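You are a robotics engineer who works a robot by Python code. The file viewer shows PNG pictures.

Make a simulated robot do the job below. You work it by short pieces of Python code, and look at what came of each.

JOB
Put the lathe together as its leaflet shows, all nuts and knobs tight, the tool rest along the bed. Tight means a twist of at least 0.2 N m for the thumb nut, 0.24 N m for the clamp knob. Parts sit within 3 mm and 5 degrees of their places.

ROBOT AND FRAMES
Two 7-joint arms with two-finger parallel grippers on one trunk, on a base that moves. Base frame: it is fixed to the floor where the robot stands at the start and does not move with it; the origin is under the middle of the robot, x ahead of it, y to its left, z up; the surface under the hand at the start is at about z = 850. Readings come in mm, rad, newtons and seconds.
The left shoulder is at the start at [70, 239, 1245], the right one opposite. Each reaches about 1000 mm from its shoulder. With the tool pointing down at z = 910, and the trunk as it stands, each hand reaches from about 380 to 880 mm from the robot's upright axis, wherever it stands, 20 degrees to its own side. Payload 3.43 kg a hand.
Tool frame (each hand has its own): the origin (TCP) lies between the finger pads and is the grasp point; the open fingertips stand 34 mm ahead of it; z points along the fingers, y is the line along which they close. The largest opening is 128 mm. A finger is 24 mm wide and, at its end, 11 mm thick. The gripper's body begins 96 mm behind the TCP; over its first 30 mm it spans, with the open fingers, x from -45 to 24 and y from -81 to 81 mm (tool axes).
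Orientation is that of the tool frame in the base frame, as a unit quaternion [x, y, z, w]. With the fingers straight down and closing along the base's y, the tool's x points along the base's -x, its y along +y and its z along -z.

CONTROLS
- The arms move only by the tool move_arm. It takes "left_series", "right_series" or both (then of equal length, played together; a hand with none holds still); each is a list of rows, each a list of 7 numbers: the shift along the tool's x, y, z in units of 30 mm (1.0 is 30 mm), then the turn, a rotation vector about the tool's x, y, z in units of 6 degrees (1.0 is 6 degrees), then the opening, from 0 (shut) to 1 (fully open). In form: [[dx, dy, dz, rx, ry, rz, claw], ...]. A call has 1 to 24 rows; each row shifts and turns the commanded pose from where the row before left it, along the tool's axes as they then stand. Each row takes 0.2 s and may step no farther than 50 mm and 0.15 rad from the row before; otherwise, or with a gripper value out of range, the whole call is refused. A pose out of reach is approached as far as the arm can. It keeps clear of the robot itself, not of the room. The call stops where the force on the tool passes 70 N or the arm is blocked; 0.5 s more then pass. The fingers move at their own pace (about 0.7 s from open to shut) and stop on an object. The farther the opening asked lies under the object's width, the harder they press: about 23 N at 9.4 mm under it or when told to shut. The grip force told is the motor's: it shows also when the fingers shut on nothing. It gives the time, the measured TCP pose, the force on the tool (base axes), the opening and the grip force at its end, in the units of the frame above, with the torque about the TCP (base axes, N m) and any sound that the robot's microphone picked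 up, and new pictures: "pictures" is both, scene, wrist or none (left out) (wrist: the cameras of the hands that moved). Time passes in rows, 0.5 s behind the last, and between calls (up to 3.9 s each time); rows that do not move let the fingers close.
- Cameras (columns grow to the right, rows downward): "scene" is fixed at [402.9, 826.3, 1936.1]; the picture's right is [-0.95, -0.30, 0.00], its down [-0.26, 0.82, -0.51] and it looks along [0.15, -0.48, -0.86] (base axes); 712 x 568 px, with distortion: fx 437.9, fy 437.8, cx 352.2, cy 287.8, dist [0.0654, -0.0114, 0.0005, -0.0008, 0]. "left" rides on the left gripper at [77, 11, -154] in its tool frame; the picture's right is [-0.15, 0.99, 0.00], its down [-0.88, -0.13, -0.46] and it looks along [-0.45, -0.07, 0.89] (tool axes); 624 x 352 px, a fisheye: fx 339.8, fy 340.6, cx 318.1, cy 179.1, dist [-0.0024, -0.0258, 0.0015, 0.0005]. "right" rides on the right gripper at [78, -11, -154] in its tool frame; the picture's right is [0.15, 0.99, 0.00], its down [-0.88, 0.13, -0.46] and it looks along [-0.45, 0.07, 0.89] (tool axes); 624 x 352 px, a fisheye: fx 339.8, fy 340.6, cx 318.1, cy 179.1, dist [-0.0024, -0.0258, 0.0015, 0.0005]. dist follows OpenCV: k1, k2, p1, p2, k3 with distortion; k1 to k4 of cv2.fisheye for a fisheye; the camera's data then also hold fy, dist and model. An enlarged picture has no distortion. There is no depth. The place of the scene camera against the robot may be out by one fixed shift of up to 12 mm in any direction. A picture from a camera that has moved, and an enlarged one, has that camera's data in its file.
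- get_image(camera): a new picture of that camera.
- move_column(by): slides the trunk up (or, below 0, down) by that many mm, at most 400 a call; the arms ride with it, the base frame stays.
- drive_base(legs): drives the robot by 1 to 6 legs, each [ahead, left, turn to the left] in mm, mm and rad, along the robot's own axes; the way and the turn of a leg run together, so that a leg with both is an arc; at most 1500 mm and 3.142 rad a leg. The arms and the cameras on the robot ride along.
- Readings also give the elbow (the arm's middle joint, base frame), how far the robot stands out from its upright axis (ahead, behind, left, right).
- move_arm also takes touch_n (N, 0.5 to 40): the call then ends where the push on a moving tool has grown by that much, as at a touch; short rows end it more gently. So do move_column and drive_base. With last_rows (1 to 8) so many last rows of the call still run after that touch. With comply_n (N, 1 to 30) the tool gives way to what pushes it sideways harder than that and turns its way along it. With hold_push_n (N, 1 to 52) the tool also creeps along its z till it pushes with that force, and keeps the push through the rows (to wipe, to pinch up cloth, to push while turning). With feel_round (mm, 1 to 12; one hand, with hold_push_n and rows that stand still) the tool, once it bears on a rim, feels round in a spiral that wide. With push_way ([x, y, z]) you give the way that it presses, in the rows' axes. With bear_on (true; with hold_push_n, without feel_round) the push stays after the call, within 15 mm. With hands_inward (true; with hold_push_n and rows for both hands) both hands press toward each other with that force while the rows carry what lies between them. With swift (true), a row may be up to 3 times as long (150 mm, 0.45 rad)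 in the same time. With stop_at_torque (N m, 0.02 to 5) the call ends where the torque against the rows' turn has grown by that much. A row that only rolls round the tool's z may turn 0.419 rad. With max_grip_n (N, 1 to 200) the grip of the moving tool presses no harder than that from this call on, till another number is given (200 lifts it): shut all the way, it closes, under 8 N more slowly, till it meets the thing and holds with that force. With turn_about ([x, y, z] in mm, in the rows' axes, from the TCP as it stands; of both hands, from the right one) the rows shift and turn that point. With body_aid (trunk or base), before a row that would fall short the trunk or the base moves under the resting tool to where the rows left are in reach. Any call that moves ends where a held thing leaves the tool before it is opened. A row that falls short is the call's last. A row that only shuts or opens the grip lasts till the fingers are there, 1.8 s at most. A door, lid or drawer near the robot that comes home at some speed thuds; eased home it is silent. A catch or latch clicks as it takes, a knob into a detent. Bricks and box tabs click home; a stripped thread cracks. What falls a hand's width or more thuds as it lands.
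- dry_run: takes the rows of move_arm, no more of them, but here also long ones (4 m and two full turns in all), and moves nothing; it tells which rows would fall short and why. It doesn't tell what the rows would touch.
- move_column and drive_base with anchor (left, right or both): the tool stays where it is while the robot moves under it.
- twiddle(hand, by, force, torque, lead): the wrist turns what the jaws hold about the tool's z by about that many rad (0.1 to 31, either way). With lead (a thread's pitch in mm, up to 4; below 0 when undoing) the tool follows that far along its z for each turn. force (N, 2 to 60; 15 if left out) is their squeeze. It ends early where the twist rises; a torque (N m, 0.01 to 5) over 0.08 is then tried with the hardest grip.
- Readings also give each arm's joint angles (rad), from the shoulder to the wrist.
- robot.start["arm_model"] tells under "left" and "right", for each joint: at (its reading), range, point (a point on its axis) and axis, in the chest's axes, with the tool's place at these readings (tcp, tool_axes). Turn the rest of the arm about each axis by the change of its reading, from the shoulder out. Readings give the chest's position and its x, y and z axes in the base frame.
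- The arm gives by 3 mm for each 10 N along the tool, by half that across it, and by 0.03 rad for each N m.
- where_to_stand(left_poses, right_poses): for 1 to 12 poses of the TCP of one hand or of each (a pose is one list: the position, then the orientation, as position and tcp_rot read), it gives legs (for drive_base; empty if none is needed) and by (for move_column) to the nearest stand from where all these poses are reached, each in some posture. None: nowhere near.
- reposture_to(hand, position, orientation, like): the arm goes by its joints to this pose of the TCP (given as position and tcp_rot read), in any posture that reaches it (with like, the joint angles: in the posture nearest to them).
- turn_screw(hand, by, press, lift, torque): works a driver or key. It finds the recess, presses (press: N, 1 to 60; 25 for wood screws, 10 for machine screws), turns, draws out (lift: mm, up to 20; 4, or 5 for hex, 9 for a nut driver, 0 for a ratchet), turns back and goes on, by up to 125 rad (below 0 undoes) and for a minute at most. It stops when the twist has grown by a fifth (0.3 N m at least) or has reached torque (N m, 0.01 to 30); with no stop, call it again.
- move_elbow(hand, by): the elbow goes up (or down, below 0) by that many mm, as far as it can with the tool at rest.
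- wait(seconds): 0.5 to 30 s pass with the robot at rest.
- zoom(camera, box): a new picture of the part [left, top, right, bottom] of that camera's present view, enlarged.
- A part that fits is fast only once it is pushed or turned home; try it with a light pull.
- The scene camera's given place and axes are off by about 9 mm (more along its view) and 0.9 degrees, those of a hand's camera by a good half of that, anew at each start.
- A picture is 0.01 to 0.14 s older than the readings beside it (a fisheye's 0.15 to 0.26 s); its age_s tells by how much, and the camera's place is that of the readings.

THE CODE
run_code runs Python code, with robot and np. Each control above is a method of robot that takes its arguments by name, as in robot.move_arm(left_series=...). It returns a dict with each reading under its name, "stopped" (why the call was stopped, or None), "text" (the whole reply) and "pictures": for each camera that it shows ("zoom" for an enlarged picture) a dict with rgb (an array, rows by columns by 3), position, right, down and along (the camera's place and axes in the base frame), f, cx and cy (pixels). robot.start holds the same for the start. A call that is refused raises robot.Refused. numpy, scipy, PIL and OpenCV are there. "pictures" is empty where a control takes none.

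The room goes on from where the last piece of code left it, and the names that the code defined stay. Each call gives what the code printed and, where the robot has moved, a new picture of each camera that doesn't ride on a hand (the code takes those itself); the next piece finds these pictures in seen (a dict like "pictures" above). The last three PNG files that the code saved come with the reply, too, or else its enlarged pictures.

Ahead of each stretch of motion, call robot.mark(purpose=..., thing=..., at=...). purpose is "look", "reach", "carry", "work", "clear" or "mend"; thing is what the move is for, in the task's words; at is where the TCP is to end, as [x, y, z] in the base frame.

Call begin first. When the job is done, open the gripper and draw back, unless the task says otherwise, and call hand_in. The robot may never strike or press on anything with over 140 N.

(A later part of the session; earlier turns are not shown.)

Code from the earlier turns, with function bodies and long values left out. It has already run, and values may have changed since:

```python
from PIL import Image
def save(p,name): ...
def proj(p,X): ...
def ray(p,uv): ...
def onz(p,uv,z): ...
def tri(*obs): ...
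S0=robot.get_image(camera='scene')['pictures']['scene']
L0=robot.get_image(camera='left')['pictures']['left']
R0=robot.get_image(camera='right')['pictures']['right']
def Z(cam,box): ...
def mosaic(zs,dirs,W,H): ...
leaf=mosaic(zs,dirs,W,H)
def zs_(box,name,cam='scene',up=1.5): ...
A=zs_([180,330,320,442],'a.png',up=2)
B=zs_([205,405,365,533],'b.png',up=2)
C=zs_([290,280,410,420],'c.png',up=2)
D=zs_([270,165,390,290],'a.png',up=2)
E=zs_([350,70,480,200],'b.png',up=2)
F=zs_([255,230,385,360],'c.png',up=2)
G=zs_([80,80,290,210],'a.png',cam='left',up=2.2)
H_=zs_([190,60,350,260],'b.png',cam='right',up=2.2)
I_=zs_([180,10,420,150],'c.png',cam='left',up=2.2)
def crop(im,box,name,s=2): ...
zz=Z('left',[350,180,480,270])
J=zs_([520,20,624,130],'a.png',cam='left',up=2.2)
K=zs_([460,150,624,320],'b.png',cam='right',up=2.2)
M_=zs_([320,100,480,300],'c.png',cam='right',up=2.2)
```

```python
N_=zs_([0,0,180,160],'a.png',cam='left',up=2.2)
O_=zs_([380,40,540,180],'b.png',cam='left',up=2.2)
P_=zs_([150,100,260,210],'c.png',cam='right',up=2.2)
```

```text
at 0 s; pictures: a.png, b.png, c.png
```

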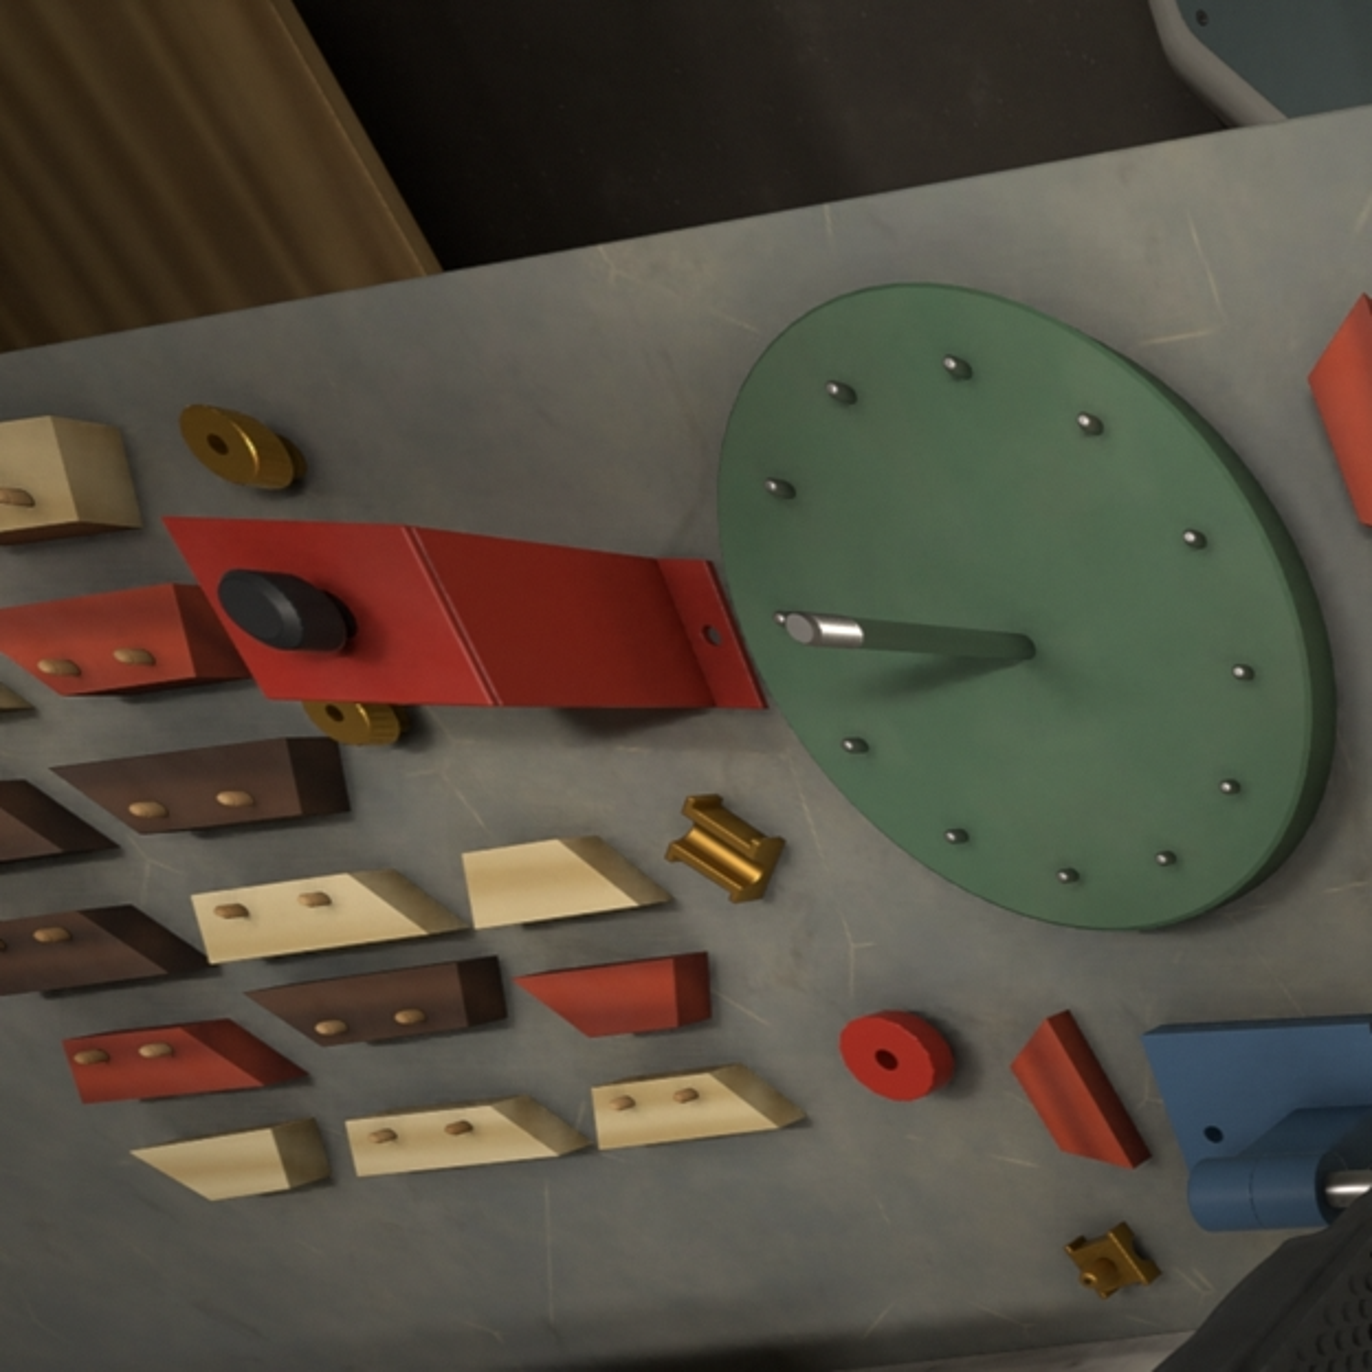

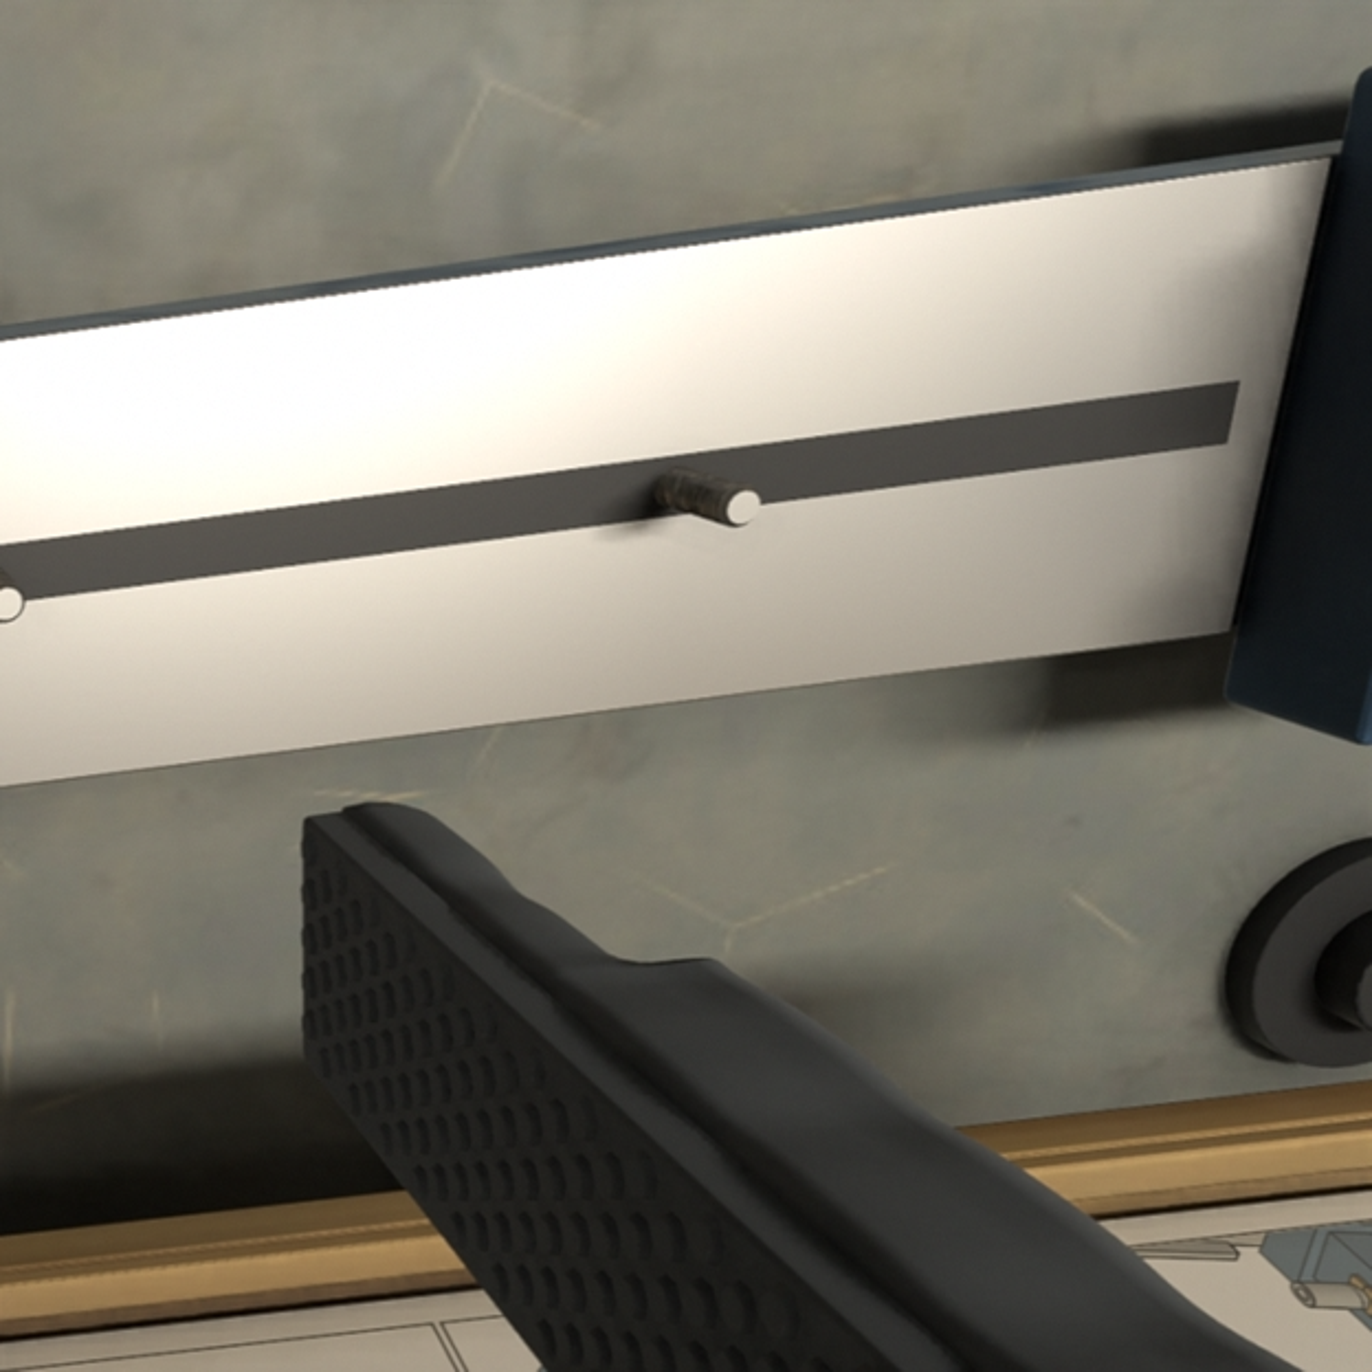

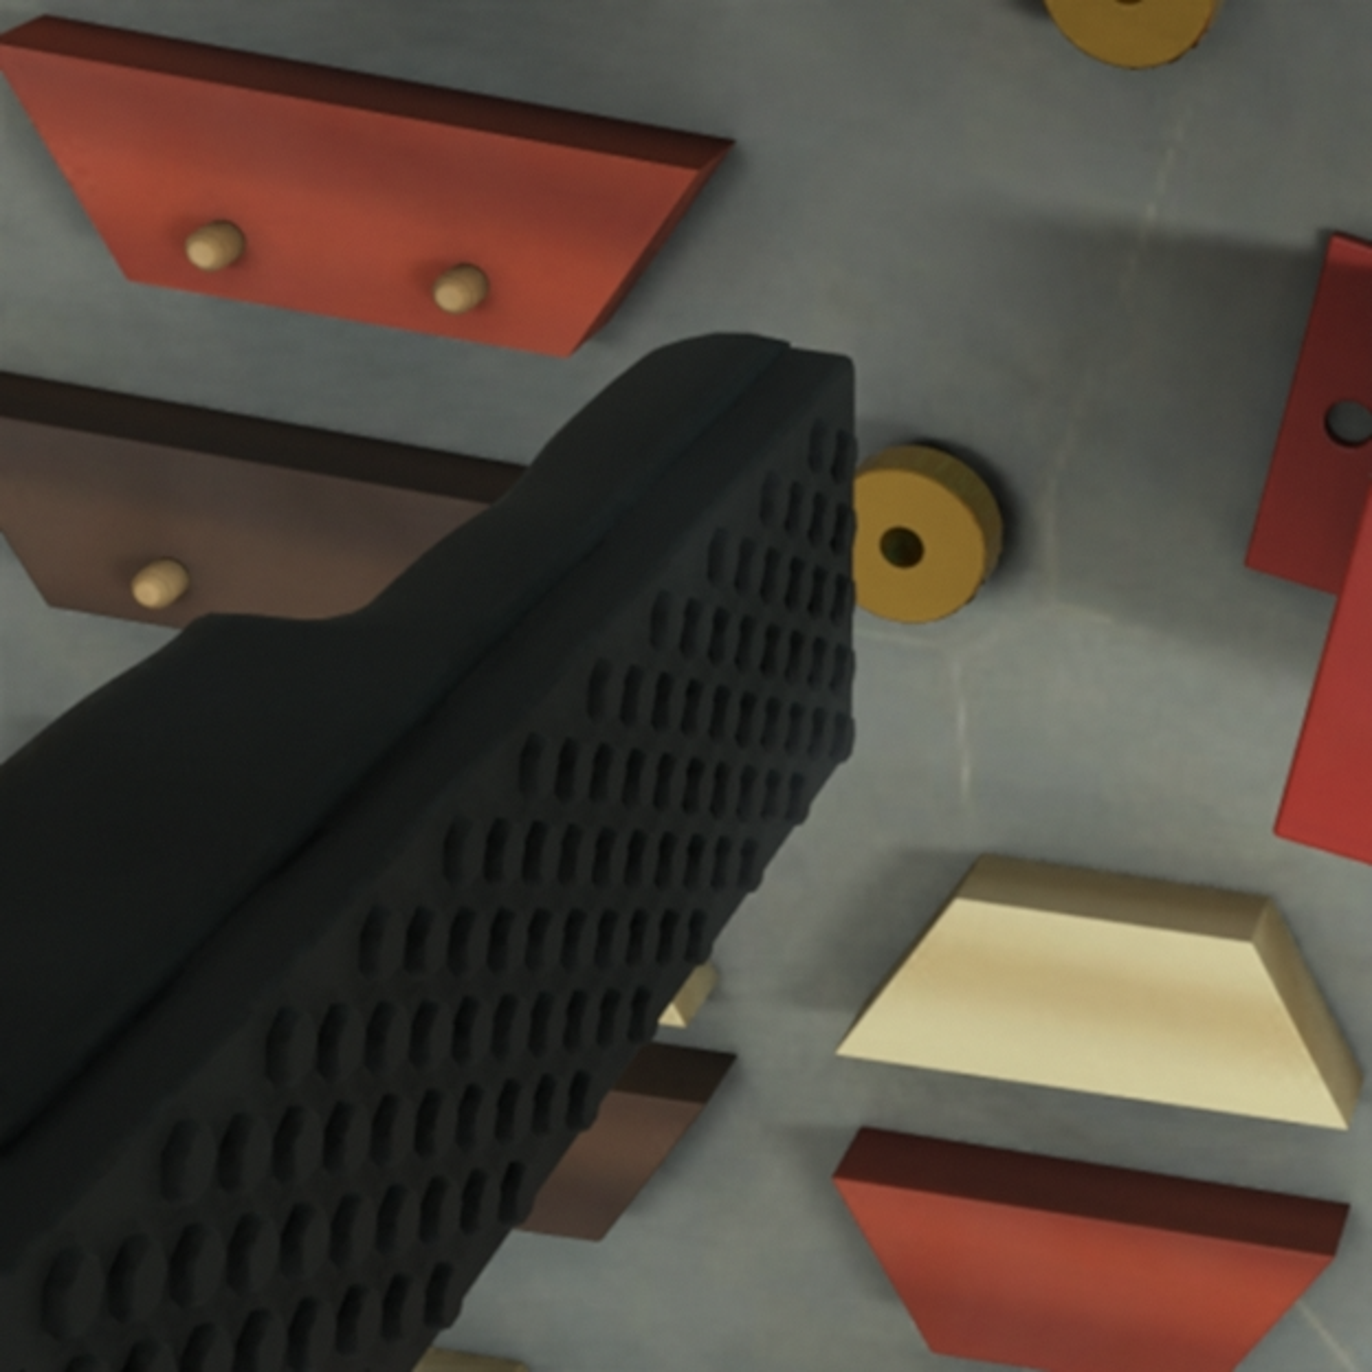

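```python
from scipy.spatial.transform import Rotation as Rot
from scipy.optimize import least_squares
from scipy.sparse import lil_matrix
np.set_printoptions(precision=2,suppress=True,linewidth=160)
st=robot.start
print(repr(st['left_tcp_rot']),repr(st['left_position']), [float(x) for x in st['left_tcp_rot']])
def camR(p):
    M=np.array([p['right'],p['down'],p['along']],float).T
    U,_,V=np.linalg.svd(M);return U@V
MOUNT={}
for h,p in (('left',L0),('right',R0)):
    Rt=Rot.from_quat(st[h+'_tcp_rot']).as_matrix();t=np.array(st[h+'_position'])
    MOUNT[h]=(Rt.T@camR(p),Rt.T@(p['position']-t))
    print(h,np.round(MOUNT[h][0].T,4).tolist(),MOUNT[h][1])
for p in (A,B,C,D,E,F): p['cam']='scene';p['up']=2;p['st']=0
for p in (G,I_,J,N_,O_): p['cam']='left';p['up']=2.2;p['st']=0
for p in (H_,K,M_,P_): p['cam']='right';p['up']=2.2;p['st']=0
S0.update(cam='scene',up=1,st=0);L0.update(cam='left',up=1,st=0);R0.update(cam='right',up=1,st=0)
OBS={}
def ob(name,*a):
    OBS.setdefault(name,[])
    for i in range(0,len(a),3): OBS[name].append((a[i],a[i+1],a[i+2]))
ob('sT',D,537,922,F,630,318,I_,1113,744,K,469,787)
ob('sB',C,235,237,F,462,693,O_,742,508,K,744,822)
ob('sNF',A,956,148,F,314,1002,J,848,703,K,1334,1015)
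ob('sNB',A,697,70,F,92,936,J,716,1047,K,1211,1105)
ob('pF',A,984,566,J,821,545,K,1275,843)
ob('hexT',D,796,966,F,880,359,I_,852,491,K,319,565)
ob('hexH',A,1025,870,B,672,105,K,1110,683)
ob('wheel',A,306,459,J,281,1270,K,814,962)
ob('nut1',A,160,782,J,539,1227,K,933,968)
ob('nut2',C,963,127,F,1244,576,K,590,340)
ob('knob1',C,887,269,F,1162,727,K,714,381)
ob('knob2',C,651,316,F,909,778,K,699,522)
ob('bjH',C,725,507,K,867,459);ob('bjS',C,890,516,K,1047,395)
ob('c1a',C,509,632,K,880,557);ob('c1m',C,602,652,K,917,504);ob('c1b',C,697,672,K,958,450)
ob('c2a',C,654,1047,K,1219,443);ob('c2m',C,756,1038,K,1245,386);ob('c2b',C,859,1029,K,1273,328)
ob('crs',J,798,105,K,1274,561)
ob('wbs',D,882,704,I_,494,552,G,1203,202)
ob('dcTip',D,885,465,I_,210,695,G,915,347)
ob('slTF',D,670,737,F,759,138,I_,723,749);ob('slTB',D,636,729,F,726,130,I_,729,794)
ob('slHF',O_,1240,380,J,141,809,K,899,799);ob('slHB',O_,1228,443,J,131,857,K,884,814)
ob('rod',E,582,863,D,1353,37,N_,800,627,M_,723,742)
ob('nut3',E,1008,634,N_,217,444,H_,510,235)
ob('nut4',N_,335,713,H_,376,571,P_,902,547)
ob('redk',E,268,711,N_,886,1059,H_,884,1212)
ob('gH1',E,720,860,N_,712,635)
ob('g00',E,906,553,N_,163,518,H_,662,525);ob('g01',E,772,511,N_,268,698,H_,598,741)
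ob('tsH',G,512,755,N_,1213,1134,M_,386,1105)
ob('t1',C,469,739,J,124,341,K,968,574);ob('t2',C,565,796,J,192,161,K,1030,517);ob('t3',C,557,945,J,404,63,K,1137,508);ob('t4',C,448,1002,J,485,178,K,1144,561)
ob('u1',E,584,493,H_,338,872,N_,477,929);ob('u2',E,648,537,H_,415,782,N_,462,853);ob('u3',E,617,618,H_,587,804,N_,560,838);ob('u4',E,530,628,H_,641,916,N_,633,906)
FING=[(G,941,738,1,-1),(G,996,912,-1,-1),(O_,303,818,1,1),(O_,303,1055,-1,1),(P_,853,358,1,-1),(P_,853,752,-1,-1),(M_,780,370,1,1),(M_,714,573,-1,1)]
CORR={c:np.zeros(6) for c in ('scene','left','right')}
def dcam(p,u,v):
    u=(u+.5)/p['up']-.5;v=(v+.5)/p['up']-.5
    q=dict(p);q.update(right=np.array([1.,0,0]),down=np.array([0,1.,0]),along=np.array([0,0,1.]))
    return ray(q,(u,v))
def cpose(p,corr=None):
    c=(corr or CORR)[p['cam']];R=camR(p)
    return R@Rot.from_rotvec(c[3:]).as_matrix(),p['position']+R@c[:3]
def cray(p,u,v):
    R,t=cpose(p);return t,R@dcam(p,u,v)
def T(*a):
    Am=np.zeros((3,3));b=np.zeros(3);L=[]
    for i in range(0,len(a),3):
        t,d=cray(a[i],a[i+1],a[i+2]);M=np.eye(3)-np.outer(d,d);w=1/max(np.linalg.norm(t-[600,300,900]),200)**0;Am+=M*w;b+=w*M@t;L.append((M,t))
    X=np.linalg.solve(Am,b);return X,np.array([np.linalg.norm(M@(X-c)) for M,c in L])
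def OZ(p,u,v,z):
    t,d=cray(p,u,v);return t+d*(z-t[2])/d[2]
def PJ(p,X):
    R,t=cpose(p);q=dict(p);q.update(position=t,right=R[:,0],down=R[:,1],along=R[:,2])
    return (proj(q,X)+.5)*p['up']-.5
def BA(verbose=True):
    names=[n for n in OBS if len({(o[0]['cam'],o[0]['st'] if o[0]['cam']!='scene' else 0) for o in OBS[n]})>1]
    X0=np.array([T(*[x for o in OBS[n] for x in o])[0] for n in names])
    cams=['scene','left','right']
    ii=[];cc=[];Rs=[];ts=[];ds=[];ws=[]
    for i,n in enumerate(names):
        for p,u,v in OBS[n]:
            ii.append(i);cc.append(cams.index(p['cam']));Rs.append(camR(p));ts.append(p['position']);ds.append(dcam(p,u,v));ws.append(p['f']*p['up']/1.2)
    ii,cc,Rs,ts,ds,ws=map(np.array,(ii,cc,Rs,ts,ds,ws));ws=np.minimum(ws,2500)
    fd=[dcam(p,u,v) for p,u,v,_,_ in FING]
    def res(x):
        c=x[:18].reshape(3,6);f=x[18:21];X=x[21:].reshape(-1,3)
        Rc=Rot.from_rotvec(c[:,3:]).as_matrix()
        Y=np.einsum('nji,nj->ni',Rs,X[ii]-ts)-c[cc,:3]
        Y=np.einsum('nji,nj->ni',Rc[cc],Y);Y/=np.linalg.norm(Y,axis=1)[:,None]
        r=[((Y-ds)*ws[:,None]).ravel()]
        for (p,u,v,sx,sy),d in zip(FING,fd):
            k=cams.index(p['cam']);Rm,tm=MOUNT[p['cam']]
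            y=Rc[k].T@(Rm.T@(np.array([sx*(12+f[0]),sy*(64+f[1]),34+f[2]])-tm)-c[k,:3])
            r.append((y/np.linalg.norm(y)-d)*700)
        r+= [c[0,:3]/8,c[0,3:]/.011,c[1:,:3].ravel()/3.5,c[1:,3:].ravel()/.006,f/np.array([1,.5,1])]
        return np.concatenate(r)
    x0=np.r_[np.concatenate([CORR[c] for c in cams]),0,0,0,X0.ravel()]
    s=least_squares(res,x0,loss='soft_l1',x_scale=np.r_[[1,1,1,.002,.002,.002]*3,np.ones(len(x0)-18)])
    for k,c in enumerate(cams): CORR[c]=s.x[6*k:6*k+6]
    PT=dict(zip(names,s.x[21:].reshape(-1,3)))
    r=res(s.x);e=np.linalg.norm(r[:3*len(ii)].reshape(-1,3),axis=1)
    cov=np.linalg.inv(s.jac.T@s.jac);sd=np.sqrt(np.diag(cov))
    if verbose:
        for k,c in enumerate(cams):print(c,CORR[c][:3],np.degrees(CORR[c][3:]),'sd',sd[6*k:6*k+3],np.degrees(sd[6*k+3:6*k+6]))
        print('f',s.x[18:21],np.linalg.norm(r[3*len(ii):3*len(ii)+3*len(FING)].reshape(-1,3),axis=1))
        for i,n in enumerate(names):print(n,PT[n],e[ii==i].round(1),sd[21+3*i:24+3*i].round(1))
    return PT
PT=BA()
```

```text
[-0.001, 1.0, 0.001, 0.0] [706.4, 138.3, 1208.9] [-0.001, 1.0, 0.001, 0.0]
left [[-0.1472, 0.9891, -0.0003], [-0.8804, -0.1311, -0.4558], [-0.4509, -0.0668, 0.8901]] [  77.87   13.26 -153.67]
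right [[0.1477, 0.989, 0.001], [-0.8804, 0.1319, -0.4556], [-0.4507, 0.0664, 0.8902]] [  77.41   -9.19 -154.56]
scene [ 5.42 -4.65  1.3 ] [ 0.56 -0.67  1.44] sd [3.66 3.9  2.73] [0.2  0.2  0.11]
left [-0.71  3.2   7.22] [ 0.12 -0.12  0.31] sd [0.63 0.9  1.68] [0.23 0.16 0.07]
right [-2.69 -2.87 -1.26] [-0.25  0.13 -0.06] sd [0.59 0.77 1.71] [0.17 0.14 0.09]
f [-0.53  0.15 -0.12] [0.51 0.95 0.47 0.17 0.75 0.72 0.13 0.19]
sT [721.72 214.48 936.43] [0.9 0.6 0.3 0.3] [1.2 0.8 1.9]
sB [725.23 354.78 937.29] [0.7 0.3 0.8 2.1] [1.2 0.9 2. ]
sNF [ 697.2   495.54 1038.45] [0.1 0.2 0.1 0.3] [1.  1.  2.1]
sNB [ 759.02  494.03 1038.23] [0.6 0.2 0.4 1. ] [1.1 1.  2.1]
pF [678.7  560.92 961.68] [0.3 0.2 0.4] [1.2 1.2 2.2]
hexT [660.38 161.01 859.35] [0.  0.2 0.2 0.3] [1.4 0.9 1.9]
hexH [671.02 601.07 860.02] [0.3 0.2 0.3] [1.5 1.4 2.6]
wheel [876.39 559.04 874.57] [0.  0.1 0.2] [1.6 1.4 2.3]
nut1 [876.79 641.4  868.95] [0.2 0.3 0.3] [1.7 1.6 2.4]
nut2 [521.26 214.08 868.21] [0.1 0.1 0. ] [1.3 1.1 2. ]
knob1 [531.41 276.02 872.12] [0.2 0.5 0.8] [1.4 1.1 2.1]
knob2 [602.23 314.45 872.11] [0.2 0.1 0.1] [1.4 1.1 2.1]
bjH [559.19 372.94 870.06] [0.1 0.1] [1.4 1.2 2.2]
bjS [503.35 376.84 906.02] [0.4 0.7] [1.3 1.1 2.3]
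c1a [614.7  429.55 860.48] [0.1 0.1] [1.5 1.2 2.3]
c1m [584.03 427.61 859.85] [0.1 0.2] [1.5 1.2 2.3]
c1b [552.95 425.8  860.15] [0. 0.] [1.5 1.2 2.3]
c2a [530.9  543.71 860.35] [0.2 0.4] [1.5 1.3 2.6]
c2m [502.15 532.49 860.02] [0.  0.1] [1.5 1.3 2.6]
c2b [473.18 521.3  860.23] [0.1 0.3] [1.5 1.3 2.6]
crs [589.6  626.92 858.28] [0. 0.] [1.6 2.5 3.2]
wbs [659.93  64.3  874.76] [0.5 0.4 0.3] [1.3 0.9 2.3]
dcTip [681.11 -12.35 901.07] [0.6 0.4 0.3] [1.3 1.1 2.6]
slTF [713.57 118.11 907.51] [0.5 0.3 0.3] [1.3 0.8 2.2]
slTB [725.3  117.65 907.04] [0.7 0.4 0.4] [1.3 0.8 2.2]
slHF [721.61 464.15 909.21] [0.2 0.3 0.7] [1.4 1.8 2.8]
slHB [733.68 464.87 908.01] [0.4 0.6 0.2] [1.4 1.7 2.7]
rod [ 563.06 -164.97  981.04] [0.2 0.8 1.3 0.2] [1.  0.7 1.7]
nut3 [ 450.24 -446.63  868.45] [0.3 0.2 0.1] [1.4 0.9 2.7]
nut4 [ 540.18 -476.9   867.98] [0.2 0.4 0.3] [1.6 0.9 2.8]
redk [ 718.33 -325.17  872.38] [0.2 0.5 0.3] [1.6 0.9 2.2]
gH1 [ 534.66 -312.97  852.06] [0.1 0.2] [1.6 3.3 3.9]
g00 [ 491.09 -397.54  937.91] [0.5 0.7 0.3] [1.3 0.7 2.3]
g01 [ 545.04 -408.21  937.74] [1.3 0.5 0.3] [1.4 0.7 2.3]
tsH [ 782.1  -184.08  868.23] [0.4 0.8 0.2] [1.5 1.  2. ]
t1 [614.54 468.86 865.96] [0.4 0.6 1.1] [1.4 1.2 2.3]
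t2 [579.69 478.15 865.62] [0.2 0.4 0.5] [1.5 1.2 2.3]
t3 [567.7  523.79 866.02] [0.2 0.4 0.3] [1.5 1.2 2.4]
t4 [593.87 549.42 865.98] [0.2 0.3 1.1] [1.5 1.3 2.4]
u1 [ 630.47 -486.63  866.37] [0.5 0.  0.7] [1.7 1.  2.7]
u2 [ 599.1  -466.08  867.6 ] [0.3 0.1 0.3] [1.6 0.9 2.6]
u3 [ 600.57 -420.71  864.41] [0.7 0.1 0.6] [1.6 0.9 2.5]
u4 [ 632.05 -403.69  866.73] [0.7 0.5 1.5] [1.6 0.9 2.4]
at 0 s; pictures: none, as the robot has not moved
```

```python
def zz(cam,box,name=None,up=2):
    z=Z(cam,box);z.update(cam=cam,up=up,st=robot_st[0])
    if name:
        im=Image.fromarray(z['rgb']); im.resize((int(round(im.width*up)),int(round(im.height*up))),Image.BICUBIC).save(name)
    return z
robot_st=[0]
Q1=zz('scene',[330,230,620,470],'a.png');Q2=zz('scene',[120,230,300,520],'b.png');Q3=zz('right',[300,0,624,160],'c.png')
print('front edge',OZ(C,1303,0,850),OZ(C,982,1140,850),OZ(E,1247,225,850),OZ(E,978,1140,850))
print('back edge',OZ(A,395,0,850),OZ(A,0,755,850),OZ(G,0,1137,850),OZ(G,1080,1017,850))
print('left edge',OZ(B,0,912,850),OZ(B,580,1140,850))
print(robot.where_to_stand(left_poses=[[876,641,880,0,1,0,0],[728,214,960,0,1,0,0],[521,214,880,0,1,0,0]],right_poses=[[782,-150,950,0,1,0,0],[722,214,960,0,1,0,0]]))
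```

```text
front edge [420.37 120.41 850.  ] [429.64 540.36 850.  ] [ 397.22 -749.37  850.  ] [ 413.91 -200.42  850.  ]
back edge [921.46 428.93 850.  ] [926.51 643.23 850.  ] [ 899.07 -438.08  850.  ] [909.63 -42.97 850.  ]
left edge [762.42 833.61 850.  ] [604.1  838.82 850.  ]
{'stopped': None, 'text': 'legs: [[225.0, 225.0, 0.0]]\nby: 0.0', 'legs': [[225.0, 225.0, 0.0]], 'by': 0.0, 'pictures': {}}
at 0 s; pictures: scene, a.png, b.png, c.png
```

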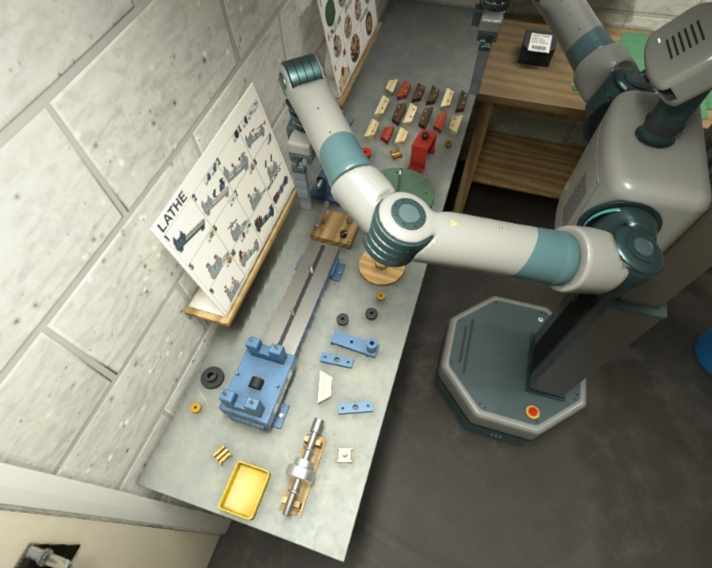

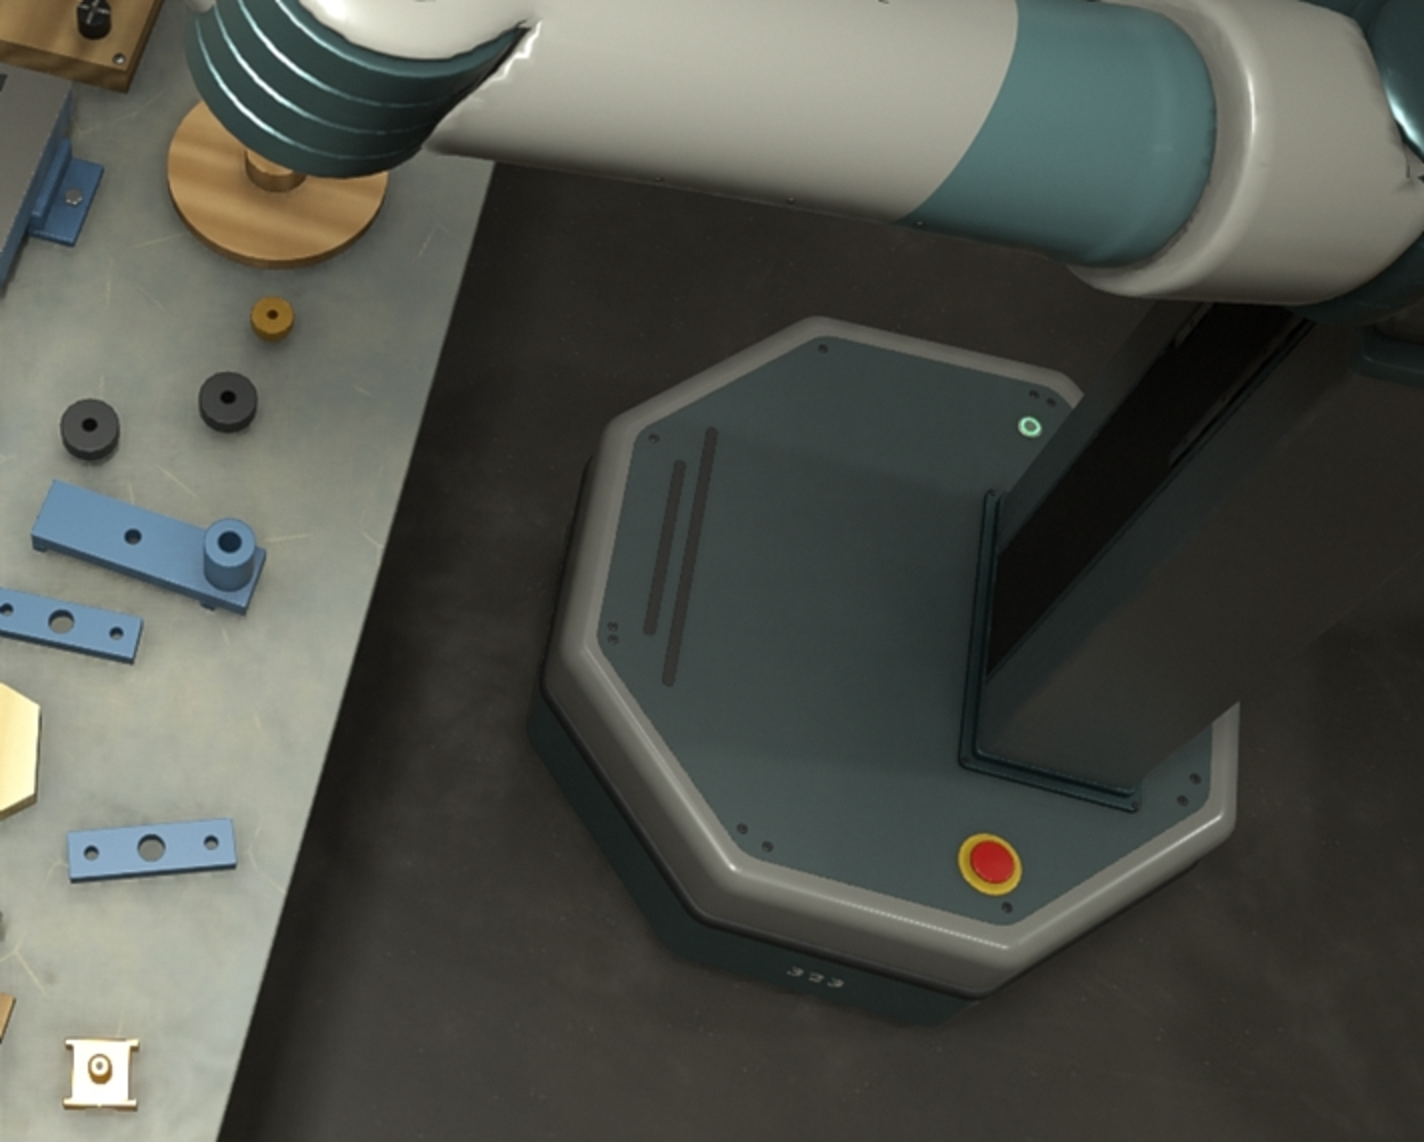

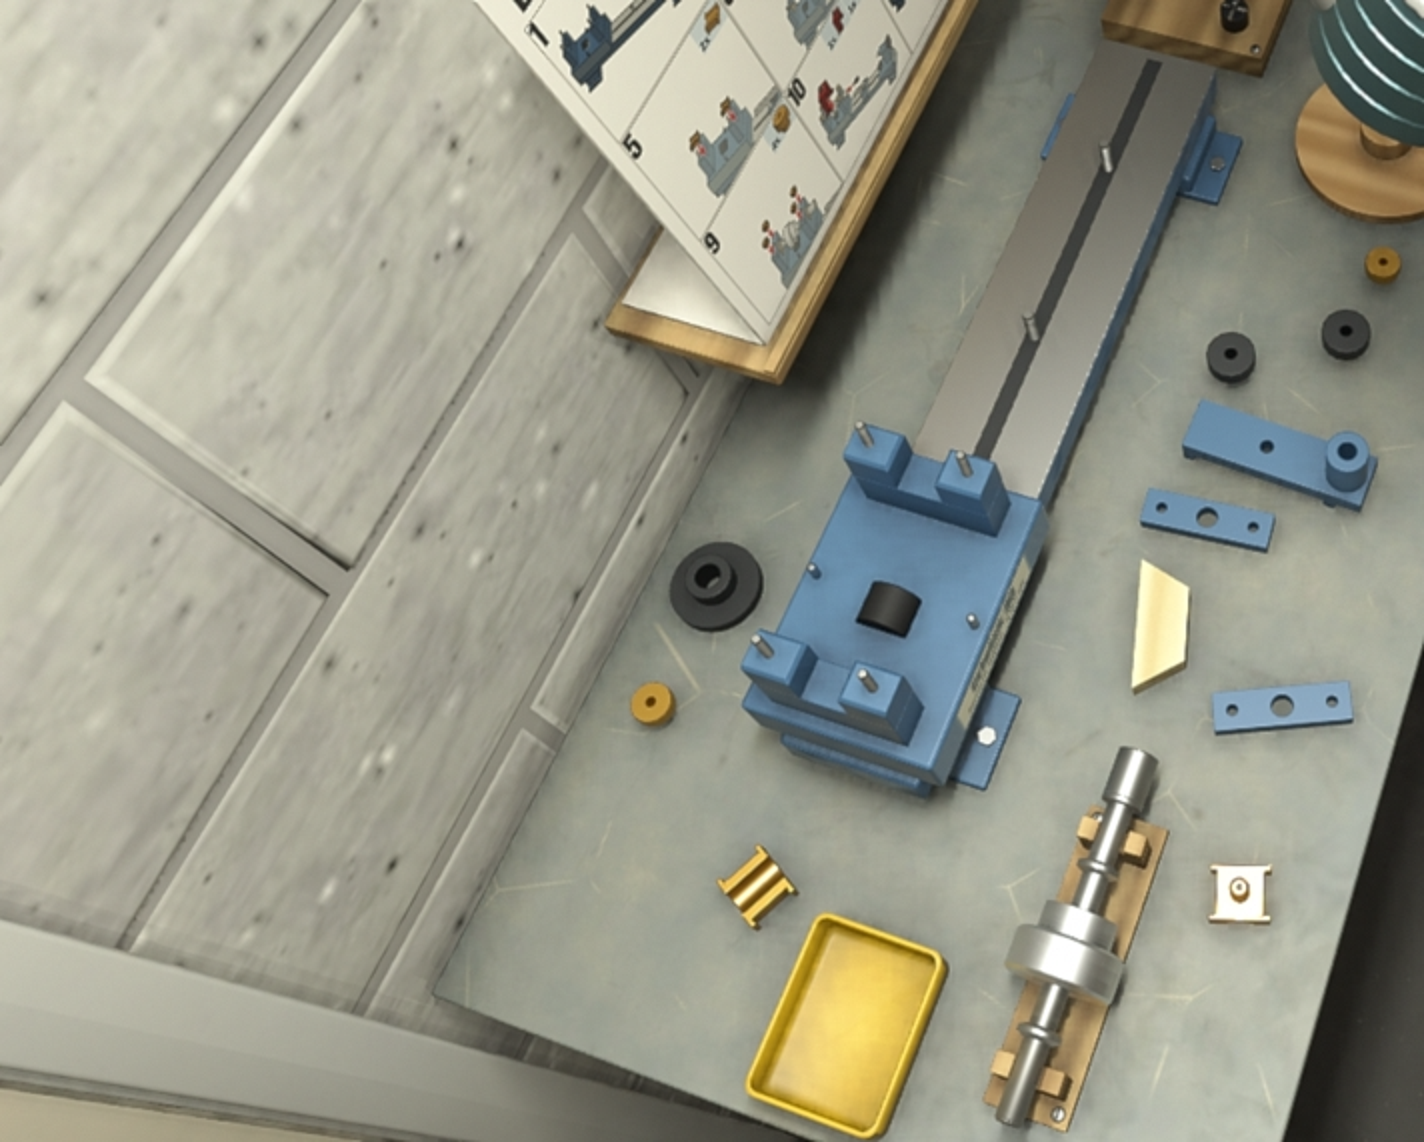

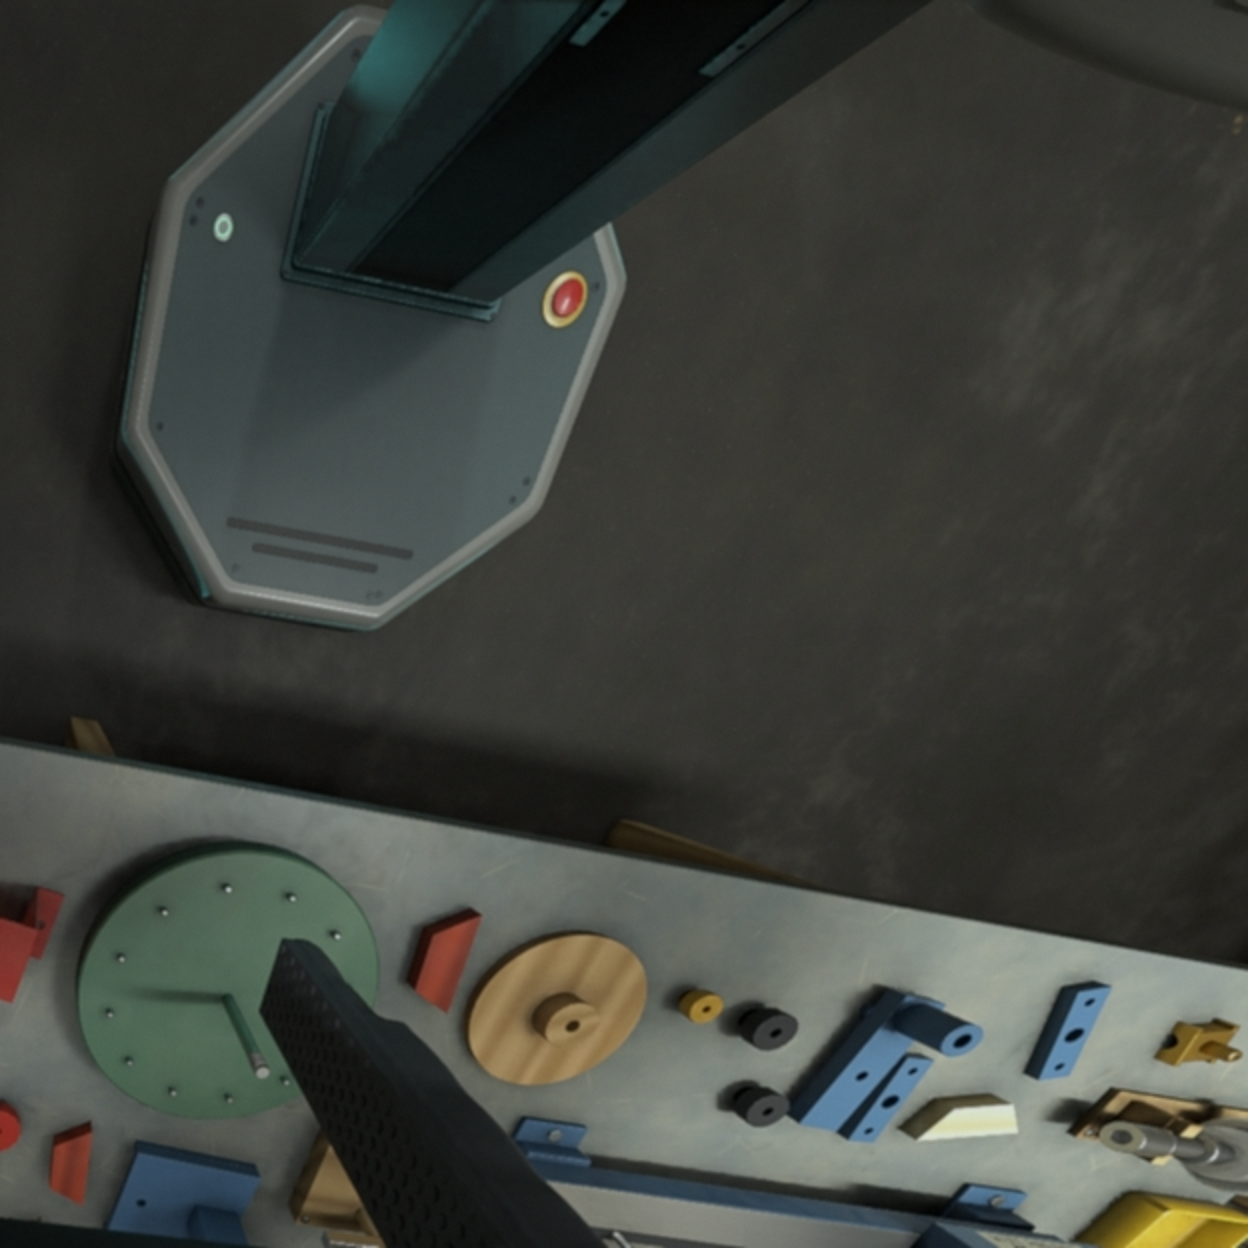

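```python
print('legs',OZ(Q3,615,825,0),OZ(Q3,635,821,0),OZ(Q3,70,718,0),OZ(Q3,95,719,0))
print('estop',T(Q1,992,861,Q3,567,297),'led',T(Q1,1030,427,Q3,224,227))
print('base front',[T(Q1,654,438,Q3,235,567),T(Q1,823,348,Q3,160,426)],OZ(Q3,205,598,100),OZ(Q3,372,629,200))
print('shelf',T(Q2,783,372,J,630,1342),T(Q2,783,372,K,1131,1218), T(G,1085,1035,D,392,170))
print('shelf wall end',OZ(Q2,607,325,960))
for nm,a in dict(leafBR=(G,1162,1068,D,386,196)).items():print(nm,T(*a))
# wall: mortar joints
print('wall',T(Q2,556,752,K,950,1072))
# headstock
for nm,a in dict(notchNB_y0=(A,834,145,J,441,926),notchNB_y1=(A,797,233,J,557,915),notchFB0=(A,591,673,J,1067,848),notchFB1=(A,546,772,J,1180,835),
   pedbaseFB=(A,469,778,J,947,968),hstopNF=(A,1162,265,J,364,566),hstopFF=(A,880,955,J,1168,452),roll=(A,736,473,J,633,869),
   topNB_c=(A,812,99,J,548,946),topNB_d=(A,772,187,J,668,934),topFBa=(A,562,633,J,1215,862),topFBb=(A,510,734,J,1345,849),topFBc=(A,392,697,J,1283,988),topFBd=(A,437,596,J,1168,1005)).items():print(nm,T(*a))
print('far studs',OZ(A,705,711,1038.3),OZ(A,431,621,1038.3),'pinB',OZ(A,573,437,961.7))
```

```text
legs [513.96 768.31   0.  ] [501.37 801.55   0.  ] [ 479.94 -270.33    0.  ] [ 475.04 -226.77    0.  ]
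estop (array([-79.88, 199.93, 266.44]), array([0.26, 0.26])) led (array([ -80.28, -200.46,  261.23]), array([0.67, 0.67]))
base front [(array([ 234.65, -101.19,  258.36]), array([0.32, 0.32])), (array([ 103.94, -231.35,  261.08]), array([0.65, 0.65]))] [ 268.68 -101.32  100.  ] [275.43 124.84 200.  ]
shelf (array([ 811.09,  480.55, 1053.45]), array([2.47, 2.47])) (array([ 810.96,  479.93, 1053.2 ]), array([2.36, 2.36])) (array([ 820.32,   24.77, 1033.23]), array([4.72, 4.72]))
shelf wall end [974.48 445.61 960.  ]
leafBR (array([ 816.02,   46.74, 1049.66]), array([0.26, 0.26]))
wall (array([928.  , 682.16, 881.42]), array([14.38, 14.38]))
notchNB_y0 (array([742.65, 482.86, 983.63]), array([0.26, 0.26]))
notchNB_y1 (array([742.75, 505.92, 985.2 ]), array([0.59, 0.59]))
notchFB0 (array([745.75, 612.92, 984.17]), array([0.02, 0.02]))
notchFB1 (array([746.29, 635.56, 984.47]), array([0.2, 0.2]))
pedbaseFB (array([777.32, 635.08, 951.82]), array([3.2, 3.2]))
hstopNF (array([669.38, 476.98, 946.95]), array([0.14, 0.14]))
hstopFF (array([672.87, 644.7 , 946.46]), array([0.06, 0.06]))
roll (array([744.92, 553.41, 951.14]), array([0.03, 0.03]))
topNB_c (array([ 742.62,  482.92, 1009.55]), array([0.11, 0.11]))
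topNB_d (array([ 743.04,  505.63, 1010.59]), array([0.35, 0.35]))
topFBa (array([ 745.75,  612.28, 1009.83]), array([0.18, 0.18]))
topFBb (array([ 746.72,  635.49, 1011.11]), array([0.26, 0.26]))
topFBc (array([ 773.94,  635.43, 1012.23]), array([0.07, 0.07]))
topFBd (array([ 774.  ,  612.89, 1012.49]), array([0.03, 0.03]))
far studs [ 700.41  625.45 1038.3 ] [ 762.44  623.87 1038.3 ] pinB [780.54 558.7  961.7 ]
at 0 s; pictures: none, as the robot has not moved
```

```python
Q4=zz('scene',[230,45,420,215],'a.png');Q5=zz('scene',[430,0,540,70],'b.png')
Q6=zz('scene',[300,0,420,120],'c.png')
tL=np.array(st['left_position'])
Rd=np.diag([-1.,1,-1])
for q in ([12,64,34],[-12,64,34],[24,81,-96],[-45,81,-96],[24,81,-126],[-45,81,-126],[77,11,-154],[0,0,-181],[0,0,-236]):
    print(q,PJ(Q4,tL+Rd@np.array(q)))
```

```text
[12, 64, 34] [[ 627.61 1081.17]]
[-12, 64, 34] [[ 560.02 1066.7 ]]
[24, 81, -96] [[603.1  833.41]]
[-45, 81, -96] [[384.25 789.65]]
[24, 81, -126] [[591.88 755.  ]]
[-45, 81, -126] [[366.69 710.96]]
[77, 11, -154] [[838.07 546.62]]
[0, 0, -181] [[586.31 395.93]]
[0, 0, -236] [[563.47 217.5 ]]
at 0 s; pictures: a.png, b.png, c.png
```

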